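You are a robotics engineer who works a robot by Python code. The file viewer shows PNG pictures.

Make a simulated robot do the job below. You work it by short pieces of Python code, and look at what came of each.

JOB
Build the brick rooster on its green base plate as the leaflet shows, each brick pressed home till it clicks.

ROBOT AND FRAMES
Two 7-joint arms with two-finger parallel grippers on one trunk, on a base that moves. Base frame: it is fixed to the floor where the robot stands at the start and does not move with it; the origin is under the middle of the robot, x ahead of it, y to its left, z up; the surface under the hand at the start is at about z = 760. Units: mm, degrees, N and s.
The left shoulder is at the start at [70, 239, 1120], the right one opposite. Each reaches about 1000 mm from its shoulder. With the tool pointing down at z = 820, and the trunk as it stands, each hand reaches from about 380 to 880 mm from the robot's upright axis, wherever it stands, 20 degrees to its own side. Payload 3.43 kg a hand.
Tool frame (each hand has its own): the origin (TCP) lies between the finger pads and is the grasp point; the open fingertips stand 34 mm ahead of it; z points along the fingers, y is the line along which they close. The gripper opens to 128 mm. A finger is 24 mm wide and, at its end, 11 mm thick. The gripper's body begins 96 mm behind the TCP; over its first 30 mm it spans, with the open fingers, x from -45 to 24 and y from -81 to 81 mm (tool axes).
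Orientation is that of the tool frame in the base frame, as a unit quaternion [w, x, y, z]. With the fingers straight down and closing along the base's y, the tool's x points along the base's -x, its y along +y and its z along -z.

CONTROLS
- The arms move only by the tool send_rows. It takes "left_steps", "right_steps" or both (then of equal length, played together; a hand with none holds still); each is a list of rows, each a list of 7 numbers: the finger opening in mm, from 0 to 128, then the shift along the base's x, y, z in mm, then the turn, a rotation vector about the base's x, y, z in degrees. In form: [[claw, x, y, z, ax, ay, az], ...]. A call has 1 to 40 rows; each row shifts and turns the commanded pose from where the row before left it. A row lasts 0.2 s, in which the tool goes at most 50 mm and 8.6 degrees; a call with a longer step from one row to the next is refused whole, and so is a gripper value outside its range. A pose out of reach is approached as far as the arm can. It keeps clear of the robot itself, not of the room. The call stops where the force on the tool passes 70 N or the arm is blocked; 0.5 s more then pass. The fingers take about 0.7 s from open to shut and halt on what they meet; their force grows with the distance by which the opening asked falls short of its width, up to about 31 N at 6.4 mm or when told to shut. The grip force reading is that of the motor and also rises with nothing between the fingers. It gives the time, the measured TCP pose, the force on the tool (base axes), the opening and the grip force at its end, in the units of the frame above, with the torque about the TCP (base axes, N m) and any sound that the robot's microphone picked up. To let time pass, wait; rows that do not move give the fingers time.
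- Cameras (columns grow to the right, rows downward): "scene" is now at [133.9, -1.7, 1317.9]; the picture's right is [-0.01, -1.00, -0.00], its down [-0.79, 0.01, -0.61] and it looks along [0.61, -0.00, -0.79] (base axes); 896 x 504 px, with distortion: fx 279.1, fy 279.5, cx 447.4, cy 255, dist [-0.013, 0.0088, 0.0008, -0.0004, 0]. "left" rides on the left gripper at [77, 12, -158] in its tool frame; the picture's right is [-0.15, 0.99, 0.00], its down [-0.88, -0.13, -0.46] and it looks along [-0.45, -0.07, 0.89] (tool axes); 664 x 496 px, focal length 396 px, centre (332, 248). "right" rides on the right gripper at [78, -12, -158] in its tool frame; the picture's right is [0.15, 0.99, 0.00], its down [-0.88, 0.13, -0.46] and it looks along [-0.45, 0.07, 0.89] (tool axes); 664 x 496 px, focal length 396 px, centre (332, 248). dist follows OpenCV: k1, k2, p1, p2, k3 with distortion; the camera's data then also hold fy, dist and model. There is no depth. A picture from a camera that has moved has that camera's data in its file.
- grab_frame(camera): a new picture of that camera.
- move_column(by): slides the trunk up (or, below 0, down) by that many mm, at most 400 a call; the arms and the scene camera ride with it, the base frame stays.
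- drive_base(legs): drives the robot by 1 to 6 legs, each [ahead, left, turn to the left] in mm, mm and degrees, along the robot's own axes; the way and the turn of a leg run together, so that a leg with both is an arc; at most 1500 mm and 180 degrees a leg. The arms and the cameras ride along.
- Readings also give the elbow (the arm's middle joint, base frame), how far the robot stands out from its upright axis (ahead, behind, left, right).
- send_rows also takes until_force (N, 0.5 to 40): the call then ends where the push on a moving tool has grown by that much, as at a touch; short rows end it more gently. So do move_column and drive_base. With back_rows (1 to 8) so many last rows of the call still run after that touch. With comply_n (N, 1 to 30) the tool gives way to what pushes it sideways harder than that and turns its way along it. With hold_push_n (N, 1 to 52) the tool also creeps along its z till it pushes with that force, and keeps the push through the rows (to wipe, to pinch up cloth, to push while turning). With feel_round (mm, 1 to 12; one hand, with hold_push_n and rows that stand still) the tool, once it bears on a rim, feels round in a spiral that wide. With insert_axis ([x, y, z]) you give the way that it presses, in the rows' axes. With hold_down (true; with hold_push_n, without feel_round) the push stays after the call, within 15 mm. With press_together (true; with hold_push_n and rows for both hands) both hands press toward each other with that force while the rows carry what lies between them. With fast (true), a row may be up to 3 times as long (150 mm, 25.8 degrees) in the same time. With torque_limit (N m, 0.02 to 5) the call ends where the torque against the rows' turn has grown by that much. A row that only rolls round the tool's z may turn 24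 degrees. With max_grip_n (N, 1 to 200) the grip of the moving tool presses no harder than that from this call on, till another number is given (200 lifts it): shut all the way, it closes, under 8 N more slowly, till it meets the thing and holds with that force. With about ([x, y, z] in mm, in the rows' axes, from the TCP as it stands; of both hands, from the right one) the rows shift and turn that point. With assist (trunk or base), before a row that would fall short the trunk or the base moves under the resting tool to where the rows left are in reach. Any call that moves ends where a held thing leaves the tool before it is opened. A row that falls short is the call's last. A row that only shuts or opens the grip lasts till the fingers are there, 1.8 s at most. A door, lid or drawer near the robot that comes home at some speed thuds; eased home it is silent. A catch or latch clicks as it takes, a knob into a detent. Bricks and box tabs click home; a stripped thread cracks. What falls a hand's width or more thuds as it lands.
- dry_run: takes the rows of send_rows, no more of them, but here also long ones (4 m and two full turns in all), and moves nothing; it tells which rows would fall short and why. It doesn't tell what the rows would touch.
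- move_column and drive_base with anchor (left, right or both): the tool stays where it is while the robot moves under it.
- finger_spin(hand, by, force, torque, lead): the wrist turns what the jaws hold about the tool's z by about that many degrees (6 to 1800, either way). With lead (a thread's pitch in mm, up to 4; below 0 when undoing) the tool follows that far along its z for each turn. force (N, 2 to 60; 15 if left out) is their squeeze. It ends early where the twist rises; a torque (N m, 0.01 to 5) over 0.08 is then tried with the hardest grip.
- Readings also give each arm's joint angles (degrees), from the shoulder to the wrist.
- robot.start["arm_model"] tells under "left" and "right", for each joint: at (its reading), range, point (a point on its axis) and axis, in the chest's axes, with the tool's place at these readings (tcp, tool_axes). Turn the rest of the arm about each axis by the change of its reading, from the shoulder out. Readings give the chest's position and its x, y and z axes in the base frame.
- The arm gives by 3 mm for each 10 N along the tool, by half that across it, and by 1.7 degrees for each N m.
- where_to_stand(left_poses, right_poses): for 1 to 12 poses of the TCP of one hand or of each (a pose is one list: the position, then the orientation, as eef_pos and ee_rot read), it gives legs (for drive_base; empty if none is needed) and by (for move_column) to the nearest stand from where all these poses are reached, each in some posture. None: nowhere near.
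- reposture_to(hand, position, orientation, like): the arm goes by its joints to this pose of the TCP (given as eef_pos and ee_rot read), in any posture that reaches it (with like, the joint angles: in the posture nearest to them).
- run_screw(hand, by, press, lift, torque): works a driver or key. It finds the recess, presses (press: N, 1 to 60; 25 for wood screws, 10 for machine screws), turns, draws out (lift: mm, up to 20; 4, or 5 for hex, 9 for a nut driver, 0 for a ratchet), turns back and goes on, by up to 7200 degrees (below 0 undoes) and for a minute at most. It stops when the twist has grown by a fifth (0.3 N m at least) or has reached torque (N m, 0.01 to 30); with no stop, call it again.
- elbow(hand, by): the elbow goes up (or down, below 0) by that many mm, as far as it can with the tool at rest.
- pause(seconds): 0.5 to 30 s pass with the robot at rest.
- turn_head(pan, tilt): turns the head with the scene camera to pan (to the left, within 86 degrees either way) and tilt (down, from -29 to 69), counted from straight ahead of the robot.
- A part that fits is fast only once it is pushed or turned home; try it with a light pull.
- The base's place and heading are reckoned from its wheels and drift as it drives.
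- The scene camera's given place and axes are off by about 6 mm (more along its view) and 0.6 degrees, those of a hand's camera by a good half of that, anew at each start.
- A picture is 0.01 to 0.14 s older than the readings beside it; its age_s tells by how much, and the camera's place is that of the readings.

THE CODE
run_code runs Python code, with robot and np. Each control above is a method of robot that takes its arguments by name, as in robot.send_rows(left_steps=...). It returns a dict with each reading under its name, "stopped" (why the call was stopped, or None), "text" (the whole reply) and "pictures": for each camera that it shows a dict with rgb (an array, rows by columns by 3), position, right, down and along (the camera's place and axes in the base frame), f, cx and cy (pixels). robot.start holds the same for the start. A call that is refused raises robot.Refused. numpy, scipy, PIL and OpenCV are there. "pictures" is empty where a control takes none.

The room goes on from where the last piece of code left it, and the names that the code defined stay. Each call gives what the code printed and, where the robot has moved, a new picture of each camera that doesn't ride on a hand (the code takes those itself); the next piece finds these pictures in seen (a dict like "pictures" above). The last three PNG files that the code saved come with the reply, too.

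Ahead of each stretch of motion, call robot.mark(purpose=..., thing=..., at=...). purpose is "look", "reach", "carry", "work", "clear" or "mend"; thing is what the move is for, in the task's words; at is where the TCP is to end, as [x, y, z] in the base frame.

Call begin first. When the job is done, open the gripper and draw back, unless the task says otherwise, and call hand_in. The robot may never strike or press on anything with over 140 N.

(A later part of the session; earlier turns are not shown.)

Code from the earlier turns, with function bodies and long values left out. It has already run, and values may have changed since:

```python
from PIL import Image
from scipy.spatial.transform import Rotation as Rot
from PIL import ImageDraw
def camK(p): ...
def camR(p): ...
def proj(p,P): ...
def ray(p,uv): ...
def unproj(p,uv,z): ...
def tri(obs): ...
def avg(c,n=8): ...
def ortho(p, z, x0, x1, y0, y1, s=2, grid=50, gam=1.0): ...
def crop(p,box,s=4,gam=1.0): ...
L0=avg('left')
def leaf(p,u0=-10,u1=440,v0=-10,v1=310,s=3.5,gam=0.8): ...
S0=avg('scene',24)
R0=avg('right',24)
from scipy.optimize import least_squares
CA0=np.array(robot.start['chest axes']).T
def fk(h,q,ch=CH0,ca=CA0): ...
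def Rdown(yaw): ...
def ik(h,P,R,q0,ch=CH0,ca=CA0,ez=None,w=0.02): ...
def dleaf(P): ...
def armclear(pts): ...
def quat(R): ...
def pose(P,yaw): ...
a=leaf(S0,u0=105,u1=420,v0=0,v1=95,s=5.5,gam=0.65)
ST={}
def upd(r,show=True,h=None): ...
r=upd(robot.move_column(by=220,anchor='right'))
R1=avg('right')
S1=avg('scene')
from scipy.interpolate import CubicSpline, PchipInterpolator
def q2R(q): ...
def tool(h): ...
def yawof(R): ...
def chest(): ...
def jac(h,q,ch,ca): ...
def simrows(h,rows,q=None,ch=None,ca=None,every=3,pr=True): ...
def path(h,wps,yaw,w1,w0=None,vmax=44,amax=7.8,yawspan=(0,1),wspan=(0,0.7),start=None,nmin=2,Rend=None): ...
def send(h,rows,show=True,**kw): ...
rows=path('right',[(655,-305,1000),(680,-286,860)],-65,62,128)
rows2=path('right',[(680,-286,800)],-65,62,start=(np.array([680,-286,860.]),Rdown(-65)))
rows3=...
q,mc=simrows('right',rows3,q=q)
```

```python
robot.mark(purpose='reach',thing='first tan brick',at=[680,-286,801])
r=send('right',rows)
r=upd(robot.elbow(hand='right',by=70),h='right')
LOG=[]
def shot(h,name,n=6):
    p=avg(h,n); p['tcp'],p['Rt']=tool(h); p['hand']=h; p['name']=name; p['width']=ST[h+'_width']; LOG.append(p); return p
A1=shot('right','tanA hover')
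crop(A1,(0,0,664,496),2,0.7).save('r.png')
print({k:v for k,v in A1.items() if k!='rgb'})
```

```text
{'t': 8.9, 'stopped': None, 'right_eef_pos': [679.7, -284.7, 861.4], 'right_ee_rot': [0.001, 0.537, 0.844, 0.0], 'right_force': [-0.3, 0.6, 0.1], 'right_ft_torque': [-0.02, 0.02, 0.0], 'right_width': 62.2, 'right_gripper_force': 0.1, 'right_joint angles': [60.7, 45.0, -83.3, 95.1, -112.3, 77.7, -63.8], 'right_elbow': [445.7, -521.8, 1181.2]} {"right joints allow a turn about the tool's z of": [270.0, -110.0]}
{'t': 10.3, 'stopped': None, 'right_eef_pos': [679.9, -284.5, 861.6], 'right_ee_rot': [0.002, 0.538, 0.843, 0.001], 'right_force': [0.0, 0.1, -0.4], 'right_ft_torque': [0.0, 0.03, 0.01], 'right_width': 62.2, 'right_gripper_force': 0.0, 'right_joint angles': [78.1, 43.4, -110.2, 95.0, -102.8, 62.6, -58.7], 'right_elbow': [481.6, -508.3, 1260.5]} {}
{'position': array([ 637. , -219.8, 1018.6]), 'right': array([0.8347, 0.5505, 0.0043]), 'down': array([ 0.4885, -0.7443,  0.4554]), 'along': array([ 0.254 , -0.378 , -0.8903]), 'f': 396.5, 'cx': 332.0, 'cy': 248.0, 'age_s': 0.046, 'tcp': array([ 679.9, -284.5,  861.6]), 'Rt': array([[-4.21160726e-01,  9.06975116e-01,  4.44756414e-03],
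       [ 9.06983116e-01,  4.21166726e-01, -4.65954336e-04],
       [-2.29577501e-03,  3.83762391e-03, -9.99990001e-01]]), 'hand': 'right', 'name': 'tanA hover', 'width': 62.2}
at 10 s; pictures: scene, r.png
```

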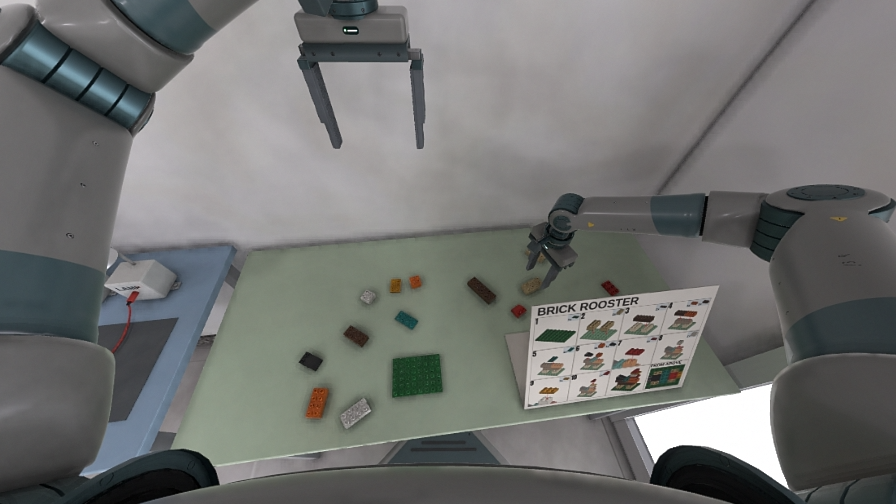

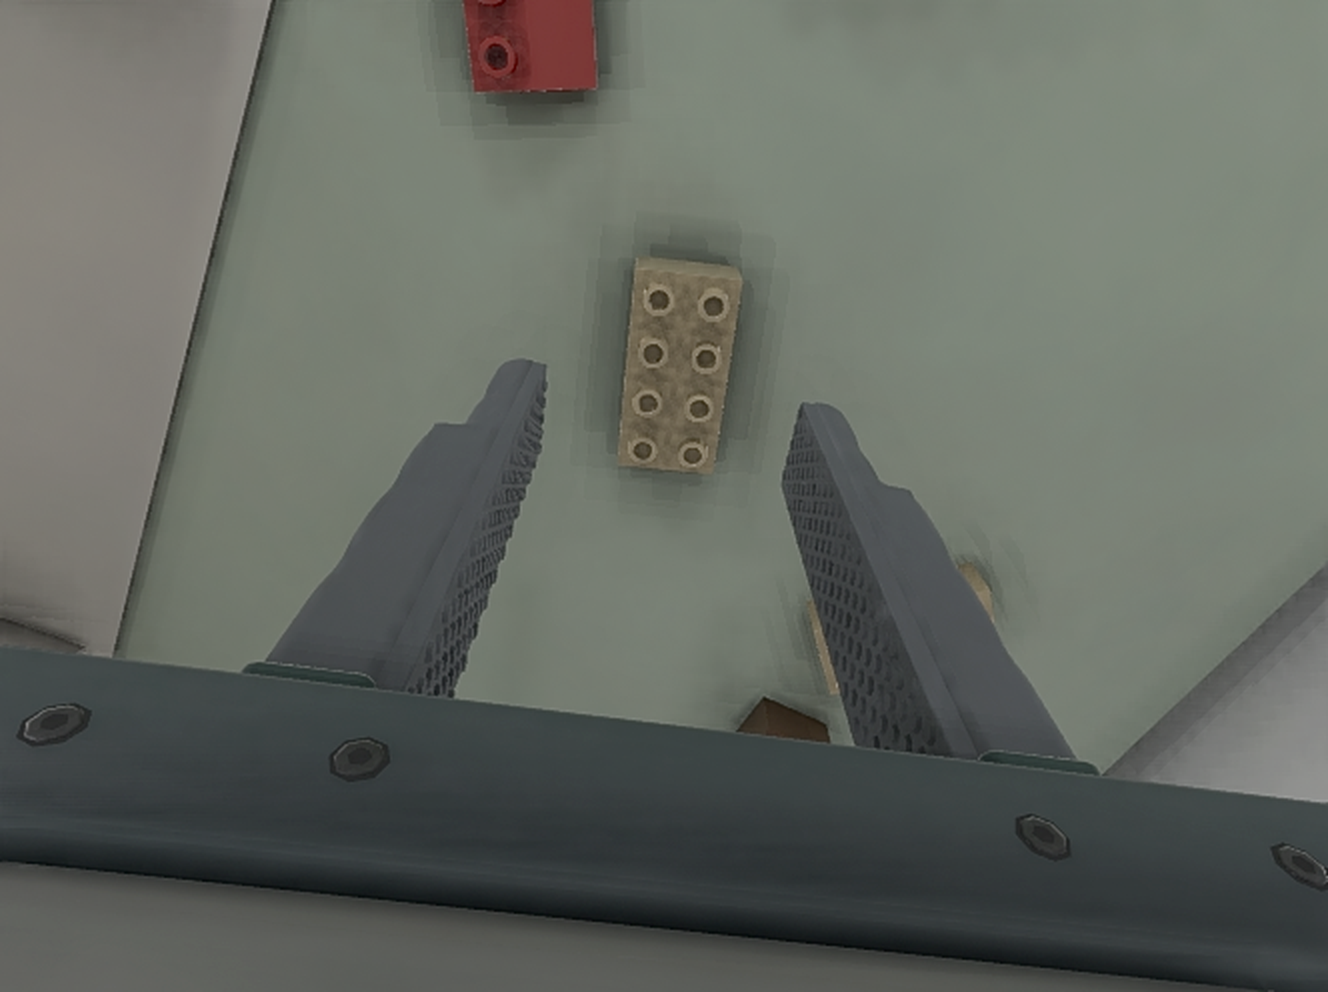

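```python
from scipy import ndimage as ndi
from scipy.optimize import minimize
PITCH=16.0
def gridpts(nx,ny):  # centred stud lattice, nx along local x
    return np.array([[(i-(nx-1)/2)*PITCH,(j-(ny-1)/2)*PITCH,0] for i in range(nx) for j in range(ny)])
def gray(p,sig=0.5):
    key='g%.2f'%sig
    if key not in p: p[key]=ndi.gaussian_filter(np.log(p['rgb'].astype(float).mean(2)+8),sig)
    return p[key]
def samp(g,uv): return ndi.map_coordinates(g,[uv[...,1].ravel(),uv[...,0].ravel()],order=1,mode='nearest').reshape(uv.shape[:-1])
TH=np.linspace(0,2*np.pi,24,endpoint=False); CIRC=np.c_[np.cos(TH),np.sin(TH),0*TH]
RI,RM,RO=2.3,3.9,5.4
def ringscore(p,C,sig=0.5):
    g=gray(p,sig); C=np.asarray(C)[...,None,:]
    a=samp(g,proj(p,C+RI*CIRC)); b=samp(g,proj(p,C+RM*CIRC)); c=samp(g,proj(p,C+RO*CIRC))
    f=lambda d: np.tanh(d/0.35)
    return (f(b-a)+0.7*f(b-c)).mean(-1)
def Rz(a): return Rot.from_euler('z',a,degrees=True).as_matrix()
def coarse(p,loc,c,ang,rng=8,arng=8,step=1.0):
    best=(-9,)
    d=np.arange(-rng,rng+.01,step); DX,DY=np.meshgrid(d,d); D=np.stack([DX,DY,0*DX],-1)
    for a in np.arange(ang-arng,ang+arng+.01,2.0):
        s=ringscore(p,D[:,:,None,:]+(loc@Rz(a).T+c)).mean(-1); k=np.unravel_index(s.argmax(),s.shape)
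        if s[k]>best[0]: best=(s[k],np.array(c)+D[k],a)
    return best
def refine(p,W,rng=1.6):
    d=np.arange(-rng,rng+.01,0.1); DX,DY=np.meshgrid(d,d); D=np.stack([DX,DY,0*DX],-1); out=[];sc=[]
    for w in W:
        s=ringscore(p,D+w); m=s.max(); wt=np.clip(s-(m-0.12*abs(m)),0,None)
        out.append(proj(p,w+(D*wt[...,None]).sum((0,1))/wt.sum())); sc.append(m)
    return np.array(out),np.array(sc)
def fitflat(p,loc,uv,c,ang,freez=True,wt=None):
    wt=np.ones(len(loc)) if wt is None else wt
    def f(x):
        cc=np.array([x[0],x[1],x[3] if freez else c[2]])
        return ((proj(p,loc@Rz(x[2]).T+cc)-uv)*wt[:,None]).ravel()
    s=least_squares(f,[c[0],c[1],ang,c[2]],loss='soft_l1',f_scale=0.3)
    return np.array([s.x[0],s.x[1],s.x[3] if freez else c[2]]),s.x[2],np.sqrt(np.mean(s.fun**2))
def findbrick(p,loc,c,ang,rng=8,arng=8,name='',pr=True):
    s,c1,a=coarse(p,loc,np.array(c,float),ang,rng,arng)
    c2=c1
    for it in range(2):
        uv,sc=refine(p,loc@Rz(a).T+c2)
        c2,a,e=fitflat(p,loc,uv,c2,a,freez=len(loc)>2)
    c3,a3,e3=fitflat(p,loc,uv,c1,a,freez=False)
    if pr: print(name,'score %.2f'%s,'min %.2f'%sc.min(),'free z',c2.round(2),'ang %.2f rms %.2f'%(a,e),'| fixed z',c3.round(2),'ang %.2f rms %.2f'%(a3,e3))
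    return dict(c=c3,a=a3,cf=c2,uv=uv,sc=sc,loc=loc,p=p)
def overlay(p,box,s,circles=(),lines=(),gam=0.7,uvs=()):
    im=crop(p,box,s,gam); d=ImageDraw.Draw(im)
    tf=lambda uv:[tuple((u-np.array(box[:2])+0.5)*s) for u in uv]
    for W,col in circles:
        for w in W: d.line(tf(proj(p,w+4.7*np.r_[CIRC,CIRC[:1]])),fill=col)
    for W,col in lines: d.line(tf(proj(p,W)),fill=col)
    for U in uvs:
        for u in tf(U): d.ellipse([u[0]-1.5,u[1]-1.5,u[0]+1.5,u[1]+1.5],fill='red')
    return im
def boxlines(c,a,nx,ny,h,col='cyan',sh=4.5,R=None):
    R=Rz(a) if R is None else R
    q=np.array([[1,1,0],[1,-1,0],[-1,-1,0],[-1,1,0],[1,1,0]])*[nx*8-.1,ny*8-.1,0]
    return [((q+[0,0,-sh])@R.T+c,col),((q+[0,0,-sh-h])@R.T+c,'yellow')]
fa=findbrick(A1,gridpts(4,2),(680,-286,780),-65,name='A1')
fb=findbrick(R1,gridpts(4,2),(678,-286,780),-65,name='R1')
for i in (0,3,7): print(tri([(A1,fa['uv'][i]),(R1,fb['uv'][i])]))
overlay(A1,(280,110,400,260),7,circles=[(fa['loc']@Rz(fa['a']).T+fa['cf'],'lime')],lines=boxlines(fa['cf'],fa['a'],4,2,19.2),uvs=[fa['uv']]).save('r.png')
# finger tips in tool frame
def tipl(p,w):
    out=[]
    for sgn in(-1,1):
        q=np.array([[12,sgn*w/2,0],[12,sgn*w/2,34],[-12,sgn*w/2,34],[-12,sgn*w/2,0]])
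        out.append((q@p['Rt'].T+p['tcp'],'magenta'))
    return out
overlay(A1,(200,150,470,300),6,lines=tipl(A1,62.2)).save('l.png')
```

```text
A1 score 1.15 min 1.40 free z [ 684.07 -282.94  787.79] ang -63.04 rms 0.07 | fixed z [ 685.62 -285.01  780.  ] ang -62.95 rms 0.72
R1 score 0.99 min 0.93 free z [ 681.11 -286.14  788.9 ] ang -62.93 rms 0.06 | fixed z [ 684.29 -284.71  780.  ] ang -62.88 rms 0.22
(array([ 666.67797382, -266.65742027,  779.02173071]), [array([-0.4, -0.8]), array([-0.2,  0.4])])
(array([ 688.8035379 , -273.79845529,  779.45188682]), [array([-0.6, -1. ]), array([-0.2,  0.5])])
(array([ 703.51194574, -303.06885406,  780.1272107 ]), [array([-0.7, -0.8]), array([-0.2,  0.5])])
at 10 s; pictures: r.png, l.png
```

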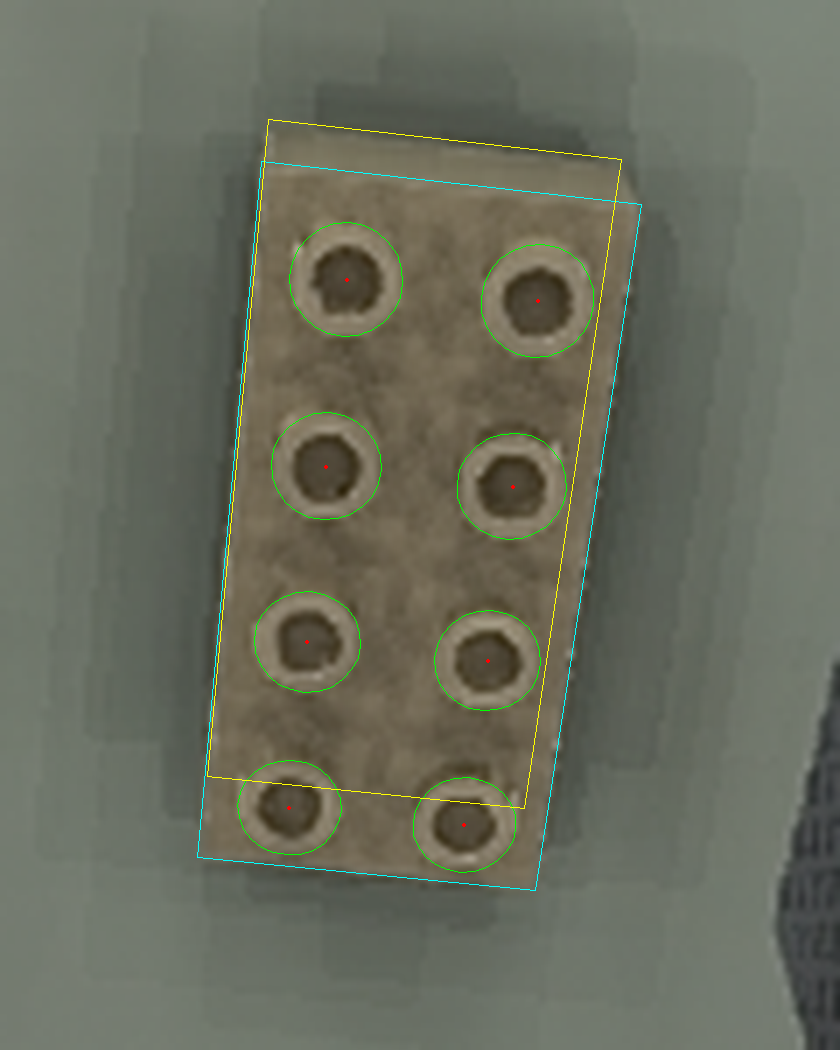

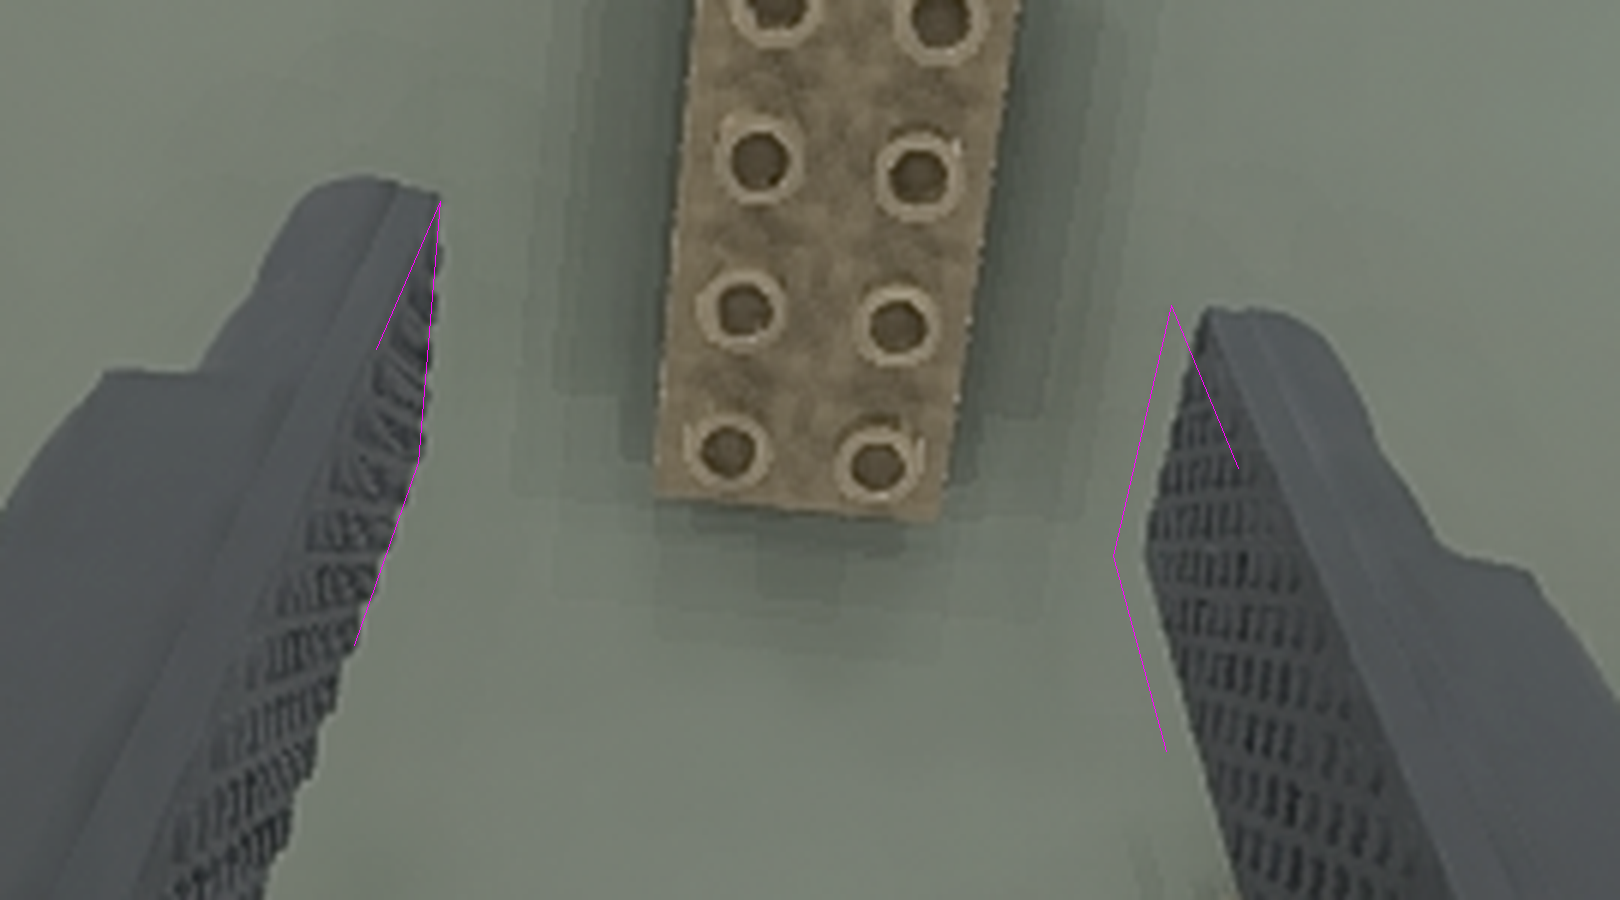

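```python
def tiles(items,s=10,r=14,gam=0.6,cols=4):
    W=int((2*r)*s); im=Image.new('RGB',(W*cols,W*((len(items)+cols-1)//cols)))
    for k,(p,(u,v)) in enumerate(items):
        t=crop(p,(u-r,v-r,u+r,v+r),s,gam); d=ImageDraw.Draw(t)
        c=(r+.5)*s
        for j in range(-10,11,5):
            d.line([(c+j*s,c-3),(c+j*s,c+3)],fill='yellow'); d.line([(c-3,c+j*s),(c+3,c+j*s)],fill='yellow')
        d.text((3,3),str((u,v)),fill='yellow')
        im.paste(t,((k%cols)*W,(k//cols)*W))
    return im
tiles([(R1,(205,172)),(R1,(205,216)),(R1,(465,211)),(R1,(452,254)),(A1,(273,182)),(A1,(270,226)),(A1,(401,201)),(A1,(391,240))],s=14).save('r.png')
```

```text
at 10 s; pictures: r.png
```

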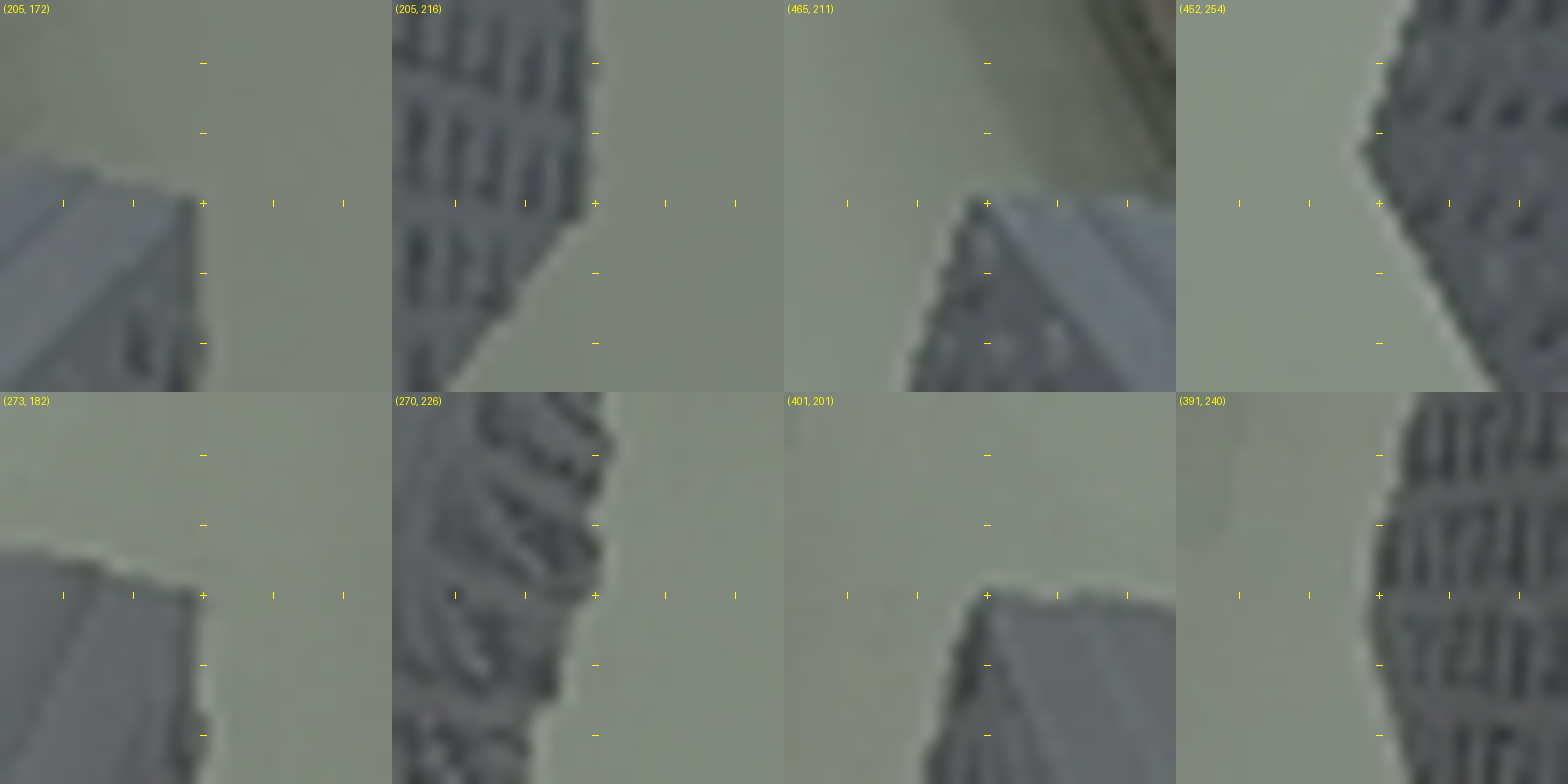

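```python
def mount(p):  # nominal camera in tool frame
    return p['Rt'].T@(np.array(p['position'])-p['tcp']), camR(p)@p['Rt']
R1['tcp']=np.array([591.2,-348.3,1099.6]); R1['Rt']=q2R([-0.001,-0.001,1.0,0.001]); R1['hand']='right'; R1['width']=128.0
print(mount(R1),mount(A1))
L0['tcp']=np.array(robot.start['left_eef_pos']); L0['Rt']=q2R(robot.start['left_ee_rot']); L0['hand']='left'; L0['width']=128.2
print(mount(L0))
def orth(M):
    u,s,vt=np.linalg.svd(M); return u@vt
MOUNT={'right':((mount(R1)[0]+mount(A1)[0])/2,orth(mount(R1)[1]+mount(A1)[1])),'left':(mount(L0)[0],orth(mount(L0)[1]))}
CAL={'right':np.zeros(6),'left':np.zeros(6)}
def corr(p,x=None):
    """picture with the calibrated camera; tool rotation taken from the (finer) camera axes"""
    raw=p.get('raw',p); h=raw['hand']; x=CAL[h] if x is None else x
    t0,M0=MOUNT[h]
    Rt=M0.T@orth(camR(raw)); Rt=Rt.T   # tool axes in base
    M=M0@Rot.from_rotvec(np.radians(x[3:])).as_matrix().T
    C=M@Rt.T
    q=dict(raw); q['raw']=raw; q['position']=raw['tcp']+Rt@(t0+x[:3]); q['right'],q['down'],q['along']=C; q['Rt']=Rt
    return q
FING={'right':[(R1,[(204.5,171.6),(204.2,216.8),(463.9,210.6),(450.6,250.5)]),(A1,[(272.6,181.9),(270,226),(400.3,200.7),(390.2,241.5)])],'left':[]}
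OBS={'right':[('tanA',fa),('tanA',fb)],'left':[]}
def bundle(h,pr=True,zprior=None):
    names=sorted(set(n for n,_ in OBS[h])); obs=OBS[h]
    pics=[]
    for n,f in obs:
        raw=f['p'].get('raw',f['p'])
        if not any(raw is q for q in pics): pics.append(raw)
    idx=lambda f:[i for i,q in enumerate(pics) if q is f['p'].get('raw',f['p'])][0]
    x0=np.r_[CAL[h],0,12,34,np.concatenate([[*[f for m,f in obs if m==n][0]['cf'],[f for m,f in obs if m==n][0]['a']] for n in names]),np.zeros(6*len(pics))]
    nb=9+4*len(names)
    def F(x):
        e=[x[:3]/3.5,x[3:6]/0.35,[x[6]/1.5,(x[7]-12)/1,(x[8]-34)/0.7]]
        for p,uv in FING[h]:
            q=corr(p,x[:6]); w=(p['width']+x[6])/2
            P=np.array([[x[7],-w,x[8]],[-x[7],-w,x[8]],[x[7],w,x[8]],[-x[7],w,x[8]]])
            e.append(((proj(q,P@q['Rt'].T+q['tcp'])-uv)/np.array([[.4,.5],[.6,1.5],[.4,.5],[.6,1.5]])).ravel())
        for n,f in obs:
            b=x[9+4*names.index(n):][:4]; d=x[nb+6*idx(f):][:6]
            q=corr(f['p'],x[:6]); W=f['loc']@Rz(b[3]).T+b[:3]
            W=Rot.from_rotvec(np.radians(d[3:])).apply(W-q['tcp'])+q['tcp']+d[:3]
            e.append(((proj(q,W)-f['uv'])/0.15).ravel())
        e.append((x[nb:].reshape(-1,6)/[.4,.4,.4,.1,.1,.1]).ravel())
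        return np.concatenate(e)
    s=least_squares(F,x0,loss='soft_l1',f_scale=2); cov=np.linalg.inv(s.jac.T@s.jac); sd=np.sqrt(np.diag(cov))
    if pr:
        print('cal',s.x[:9].round(2),'sd',sd[:9].round(2),'rms %.2f'%np.sqrt(np.mean(s.fun**2)))
        for i,n in enumerate(names): print(' ',n,s.x[9+4*i:13+4*i].round(2),sd[9+4*i:13+4*i].round(2))
        print(' per picture',s.x[nb:].reshape(-1,6).round(2).tolist())
    CAL[h]=s.x[:6]
    return {n:s.x[9+4*i:13+4*i] for i,n in enumerate(names)}
B=bundle('right')
c1=corr(R1)
fB=findbrick(c1,gridpts(4,2),(812,-322,784),49,name='tanB')
f6=findbrick(c1,gridpts(6,2)[[0,1,2,3,4,5,6,7,9]],(668,-118,784),52,name='b6')
findbrick(corr(A1),gridpts(4,2),(684,-283,784),-63,name='tanA');
```

```text
(array([  77.83779979,  -11.83099341, -156.76879319]), array([[ 0.14362064,  0.98958875,  0.00136811],
       [-0.87984345,  0.12825356, -0.45770299],
       [-0.45311094,  0.06461666,  0.88912761]])) (array([  76.38916606,  -11.05723839, -157.2193779 ]), array([[ 1.47741475e-01,  9.88920914e-01, -8.44083080e-04],
       [-8.81850044e-01,  1.31330604e-01, -4.52876002e-01],
       [-4.47770514e-01,  6.77540207e-02,  8.91596910e-01]]))
(array([  76.48124672,   10.7       , -159.45328125]), array([[-0.14639791,  0.9893    ,  0.0011928 ],
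       [-0.88131044, -0.1299    , -0.45433829],
       [-0.4492193 , -0.0676    ,  0.89080022]]))
cal [-2.1  -0.7   4.28  0.04 -0.1  -0.38  1.39 11.67 33.85] sd [0.7  0.59 1.1  0.15 0.16 0.13 0.5  0.21 0.7 ] rms 0.48
  tanA [ 684.06 -285.26  783.83  -62.61] [0.47 0.53 1.29 0.18]
 per picture [[0.0, -0.0, -0.06, 0.01, 0.01, -0.02], [-0.0, 0.0, 0.06, -0.0, -0.01, 0.02]]
tanB score 0.70 min 0.60 free z [ 811.95 -323.05  785.17] ang 50.20 rms 0.07 | fixed z [ 812.69 -322.96  784.  ] ang 50.21 rms 0.08
b6 score 0.79 min 1.06 free z [ 668.67 -121.7   784.86] ang 41.76 rms 0.08 | fixed z [ 668.93 -121.28  784.  ] ang 41.76 rms 0.09
tanA score 1.44 min 1.40 free z [ 684.06 -285.27  783.69] ang -62.65 rms 0.07 | fixed z [ 684.   -285.18  784.  ] ang -62.65 rms 0.07
at 10 s; pictures: none, as the robot has not moved
```

```python
L1=shot('left','left high',6)
for p in (R0,R1,A1,L0,L1,S0,S1): print(np.array(p['position']),np.array(p['right']),np.array(p['down']),np.array(p['along']))
R0['tcp']=np.array(robot.start['right_eef_pos']); R0['Rt']=q2R(robot.start['right_ee_rot']); R0['hand']='right'; R0['width']=128.0
for p in (R0,R1,A1,L0,L1): print(mount(p)[0].round(2),mount(p)[1].round(4).tolist())
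r=robot.grab_frame(camera='right'); print({k:v for k,v in r.items() if k not in('pictures',)})
crop(L1,(0,0,664,496),2,0.7).save('l.png')
```

```text
[ 422.9 -358.8 1257.6] [-0.148   0.989   0.0016] [0.8806 0.131  0.4554] [ 0.4501  0.0688 -0.8903]
[ 513.7 -360.6 1256.5] [-1.456e-01  9.893e-01  9.000e-04] [0.8805 0.1291 0.4562] [ 0.4512  0.0673 -0.8899]
[ 637.  -219.8 1018.6] [0.8347 0.5505 0.0043] [ 0.4885 -0.7443  0.4554] [ 0.254  -0.378  -0.8903]
[ 494.7  115.2 1247. ] [ 1.464e-01  9.893e-01 -9.000e-04] [ 0.8804 -0.1299  0.4561] [ 0.451  -0.0676 -0.8899]
[ 586.   115.  1466.2] [0.1469 0.9892 0.0016] [ 0.8813 -0.1315  0.4538] [ 0.4492 -0.0652 -0.891 ]
[ 133.9   -1.7 1317.9] [-5.7e-03 -1.0e+00 -9.0e-04] [-0.7927  0.0051 -0.6096] [ 0.6095 -0.0027 -0.7927]
[ 225.5   -2.1 1536.3] [-0.0068 -1.     -0.001 ] [-0.7927  0.006  -0.6096] [ 0.6096 -0.0033 -0.7927]
[  79.04  -11.04 -157.24] [[0.146, 0.9893, -0.0013], [-0.8799, 0.1292, -0.4572], [-0.452, 0.0679, 0.8894]]
[  77.84  -11.83 -156.77] [[0.1436, 0.9896, 0.0014], [-0.8798, 0.1283, -0.4577], [-0.4531, 0.0646, 0.8891]]
[  76.39  -11.06 -157.22] [[0.1477, 0.9889, -0.0008], [-0.8819, 0.1313, -0.4529], [-0.4478, 0.0678, 0.8916]]
[  76.48   10.7  -159.45] [[-0.1464, 0.9893, 0.0012], [-0.8813, -0.1299, -0.4543], [-0.4492, -0.0676, 0.8908]]
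[  76.72    9.95 -158.8 ] [[-0.1449, 0.9895, -0.0016], [-0.8816, -0.1297, -0.4538], [-0.4493, -0.0643, 0.891]]
{'stopped': None, 'text': 'taken', 'taken': ''}
at 10 s; pictures: l.png
```

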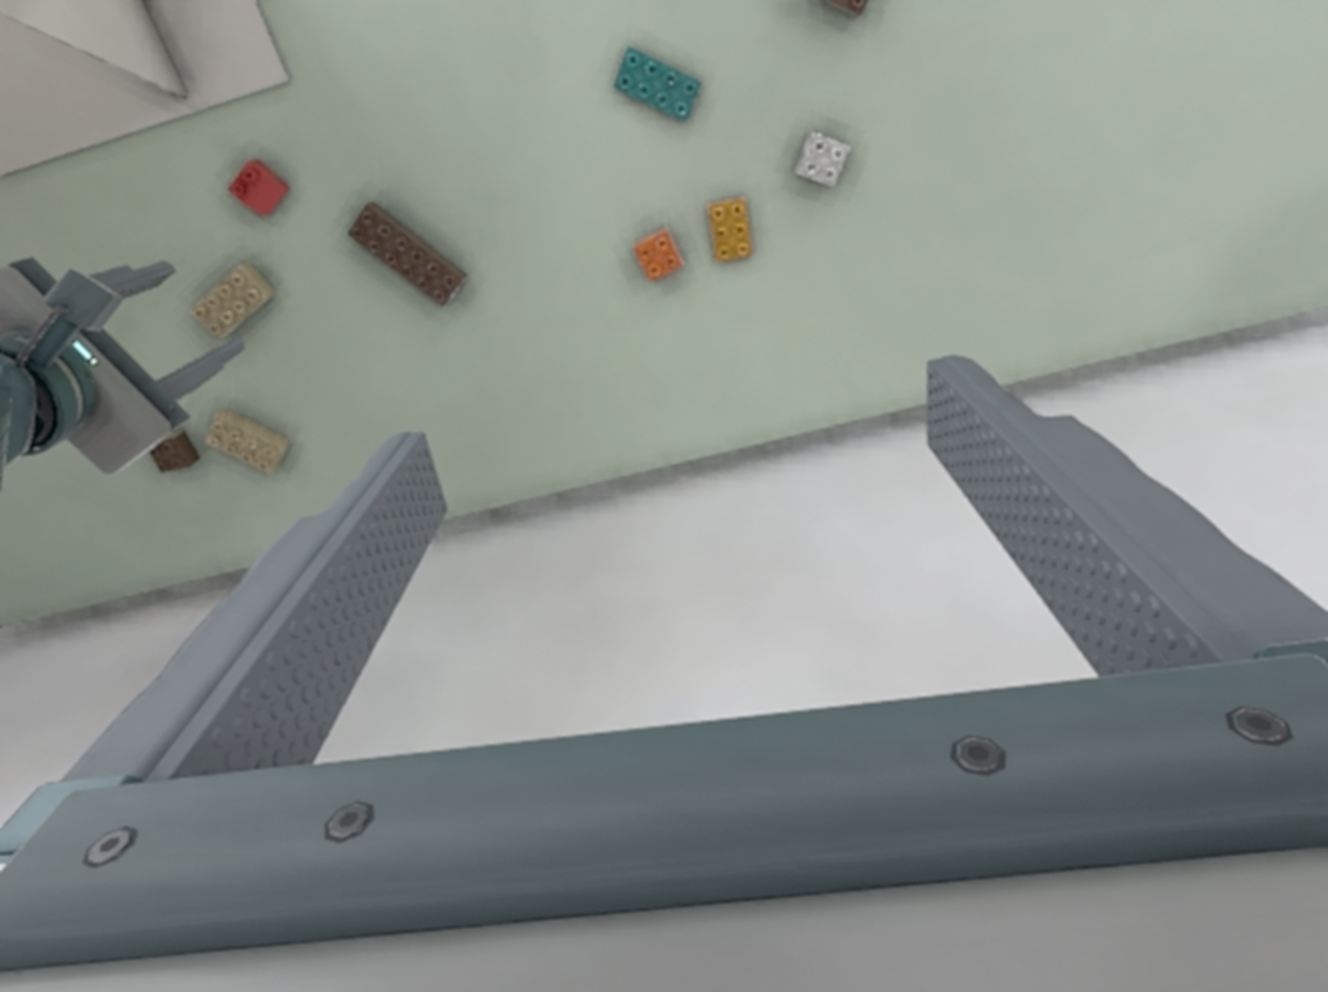

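```python
MOUNT['right']=(np.mean([mount(p)[0] for p in (R0,R1,A1)],0),orth(sum(mount(p)[1] for p in (R0,R1,A1))))
MOUNT['left']=(np.mean([mount(p)[0] for p in (L0,L1)]+[[77,11.5,-158]],0),orth(sum(mount(p)[1] for p in (L0,L1))))
def corr(p,x=None):
    raw=p.get('raw',p); h=raw['hand']; x=CAL[h] if x is None else x
    t0,M0=MOUNT[h]
    Rt=orth((M0.T@orth(camR(raw))).T+raw['Rt'])
    tcp=(raw['tcp']+np.array(raw['position'])-Rt@t0)/2
    C=M0@Rot.from_rotvec(np.radians(x[3:])).as_matrix().T@Rt.T
    for sg in (0.5,): gray(raw,sg)
    q=dict(raw); q['raw']=raw; q['tcp']=tcp; q['position']=tcp+Rt@(t0+x[:3]); q['right'],q['down'],q['along']=C; q['Rt']=Rt
    return q
B=bundle('right')
a=corr(A1); f=findbrick(a,gridpts(4,2),(684,-285,784),-63,name='tanA')
st=lambda p:(p['tcp'],p['Rt'])
tgt=np.array([f['cf'][0],f['cf'][1],f['cf'][2]-23.7+34+8.5]); print(tgt,a['tcp'])
rows=path('right',[tgt],f['a'],46,62,start=st(a),vmax=24)
print(rows)
robot.mark(purpose='reach',thing='first tan brick',at=tgt.round().tolist())
r=send('right',rows)
r=send('right',[[0,0,0,0,0,0,0]])
A2=shot('right','tanA gripped'); a=corr(A2)
f2=findbrick(a,gridpts(4,2),f['cf'],f['a'],rng=4,arng=2,name='gripped')
print('in tool',a['Rt'].T@(f2['cf']-a['tcp']),f2['a']-yawof(a['Rt']))
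overlay(a,(230,100,440,290),6,circles=[(f2['loc']@Rz(f2['a']).T+f2['cf'],'lime')],lines=boxlines(f2['cf'],f2['a'],4,2,19.2)+tipl(a,ST['right_width'])).save('r.png')
```

```text
cal [-2.23 -0.73  4.5   0.1  -0.21 -0.36  1.4  11.69 33.85] sd [0.7  0.6  1.1  0.15 0.16 0.13 0.5  0.21 0.7 ] rms 0.49
  tanA [ 684.35 -285.78  784.09  -62.65] [0.47 0.53 1.29 0.18]
 per picture [[0.05, -0.04, -0.03, 0.01, 0.0, -0.03], [-0.05, 0.03, 0.03, 0.0, 0.01, 0.04]]
tanA score 1.37 min 1.40 free z [ 684.41 -285.83  783.99] ang -62.72 rms 0.06 | fixed z [ 684.41 -285.82  784.  ] ang -62.72 rms 0.06
[ 684.41107658 -285.82675415  802.79301086] [ 680.28109727 -284.92011924  861.60650528]
[[57.733, 0.771, -0.169, -10.979, -0.012, 0.04, 0.432], [49.2, 1.542, -0.338, -21.957, -0.025, 0.08, 0.864], [46.0, 1.211, -0.266, -17.252, -0.021, 0.063, 0.679], [46.0, 0.606, -0.133, -8.626, -0.011, 0.031, 0.34]]
{'t': 11.6, 'stopped': None, 'right_eef_pos': [683.8, -284.3, 815.9], 'right_ee_rot': [-0.007, 0.523, 0.853, -0.014], 'right_force': [-4.4, -1.6, 32.4], 'right_ft_torque': [-0.51, 0.95, 0.0], 'right_width': 47.1, 'right_gripper_force': 2.8, 'right_joint angles': [73.8, 39.8, -110.4, 87.1, -102.0, 60.7, -64.2], 'right_elbow': [493.0, -490.9, 1233.3]} {"right joints allow a turn about the tool's z of": [240.0, -110.0]}
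{'t': 12.4, 'stopped': 'stopped in row 1 (right hand): the force on the tool passed its limit at 95 N (the readings are from after the stop); the commanded pose is now the measured one', 'right_eef_pos': [687.5, -283.6, 815.6], 'right_ee_rot': [-0.011, 0.521, 0.853, -0.017], 'right_force': [1.9, 0.1, 5.3], 'right_ft_torque': [0.02, 0.08, -0.06], 'right_width': 29.5, 'right_gripper_force': 0.0, 'right_joint angles': [74.1, 39.7, -110.4, 87.2, -101.5, 61.4, -64.3], 'right_elbow': [494.7, -488.4, 1232.6]} {'left_mean force': [0.42, 0.28, 0.03], 'right_mean force': [-5.41, -2.53, 32.08], "right joints allow a turn about the tool's z of": [240.0, -110.0], 'stops so far': '1, the hardest at 95 N', 'stopped in row 1 (right hand)': 'the force on the tool passed its limit at 95 N (the readings are from after the stop); the commanded pose is now the measured one'}
gripped score 0.04 min 0.02 free z [ 684.83 -292.3   779.27] ang -64.82 rms 1.31 | fixed z [ 684.18 -290.77  783.99] ang -64.54 rms 1.54
in tool [-6.31199242 -2.73965001 36.99638005] -1.5955077869644683
at 13 s; hardest force stop 95 N; pictures: scene, r.png
```

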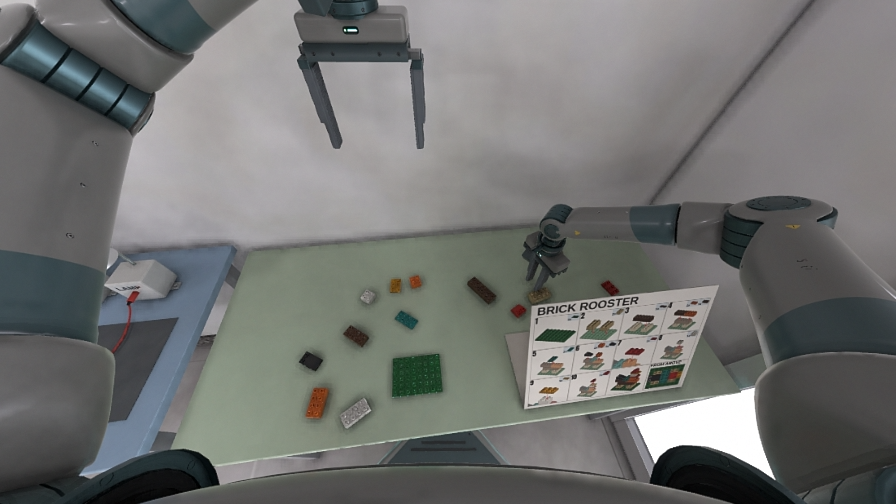

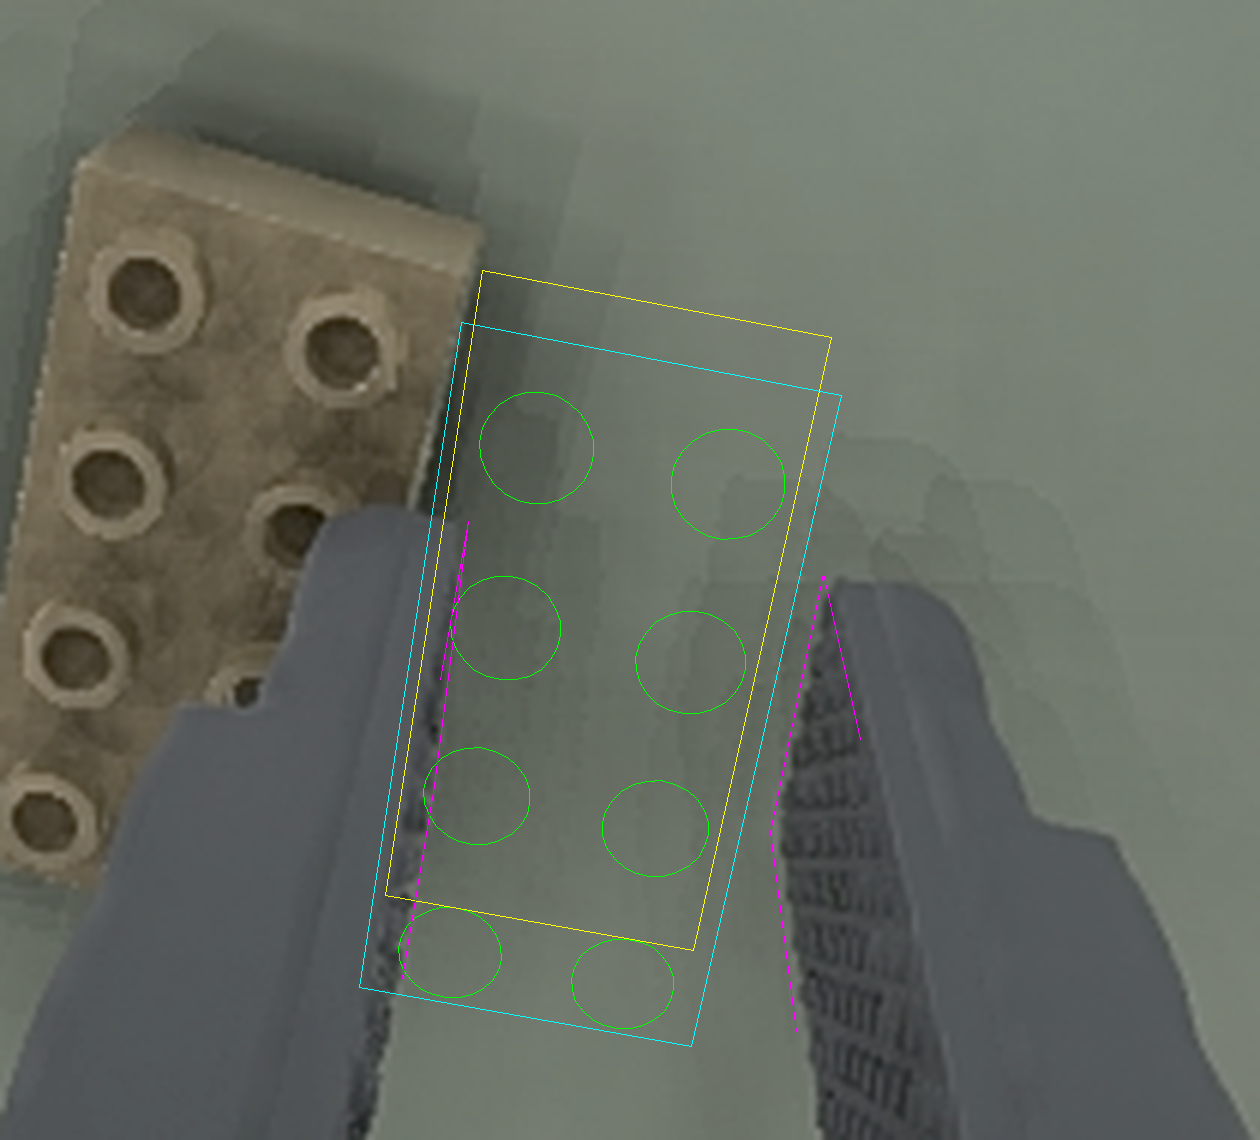

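```python
S2=avg('scene')
print(r['text'])
a=corr(A2)
print(unproj(a,[(254,149),(287.5,158.5),(248,180),(242.5,209.5),(237.5,237)],783.8))
o1=ortho(S1,775,280,900,-650,450,s=1.3,gam=0.7); o2=ortho(S2,775,280,900,-650,450,s=1.3,gam=0.7)
Image.blend(o1,o2,0.5).save('s.png')
crop(A2,(0,0,664,496),2,0.7).save('r.png')
crop(avg('left'),(0,0,330,250),4,0.8).save('l.png')
```

```text
t: 12.4
left_eef_pos: [664.2, 105.7, 1307.0]
left_ee_rot: [-0.002, -0.001, 1.0, 0.0]
left_force: [0.5, -0.7, -0.1]
left_mean force: [0.42, 0.28, 0.03]
left_ft_torque: [0.01, 0.0, 0.05]
left_width: 128.2
left_gripper_force: 0.1
left_joint angles: [98.1, 25.5, -68.7, 98.4, -78.4, 113.2, -103.4]
left_elbow: [555.6, 397.5, 1406.7]
right_eef_pos: [687.5, -283.6, 815.6]
right_ee_rot: [-0.011, 0.521, 0.853, -0.017]
right_force: [1.9, 0.1, 5.3]
right_mean force: [-5.41, -2.53, 32.08]
right_ft_torque: [0.02, 0.08, -0.06]
right_width: 29.5
right_gripper_force: 0.0
right_joint angles: [74.1, 39.7, -110.4, 87.2, -101.5, 61.4, -64.3]
right_elbow: [494.7, -488.4, 1232.6]
right joints allow a turn about the tool's z of: [240.0, -110.0]
trunk travel left (down, up): [-820.0, 120.0]
robot x, y, heading: [92.2, -1.2, 0.1]
stands out: [671.0, 299.0, 475.0, 574.0]
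chest position: [98.4, 0.6, 1339.1]
chest axes: [[1.0, -0.0006, -0.0052], [0.0006, 1.0, -0.0001], [0.0052, 0.0001, 1.0]]
head pan, tilt: [-0.3, 52.2]
stops so far: 1, the hardest at 95 N
stopped in row 1 (right hand): the force on the tool passed its limit at 95 N (the readings are from after the stop); the commanded pose is now the measured one
[[ 635.26067773 -280.99303479  783.8       ]
 [ 650.42407038 -275.39227652  783.8       ]
 [ 640.58771161 -295.72543187  783.8       ]
 [ 646.12787061 -310.74605507  783.8       ]
 [ 651.72881917 -325.74530201  783.8       ]]
at 13 s; pictures: s.png, r.png, l.png
```

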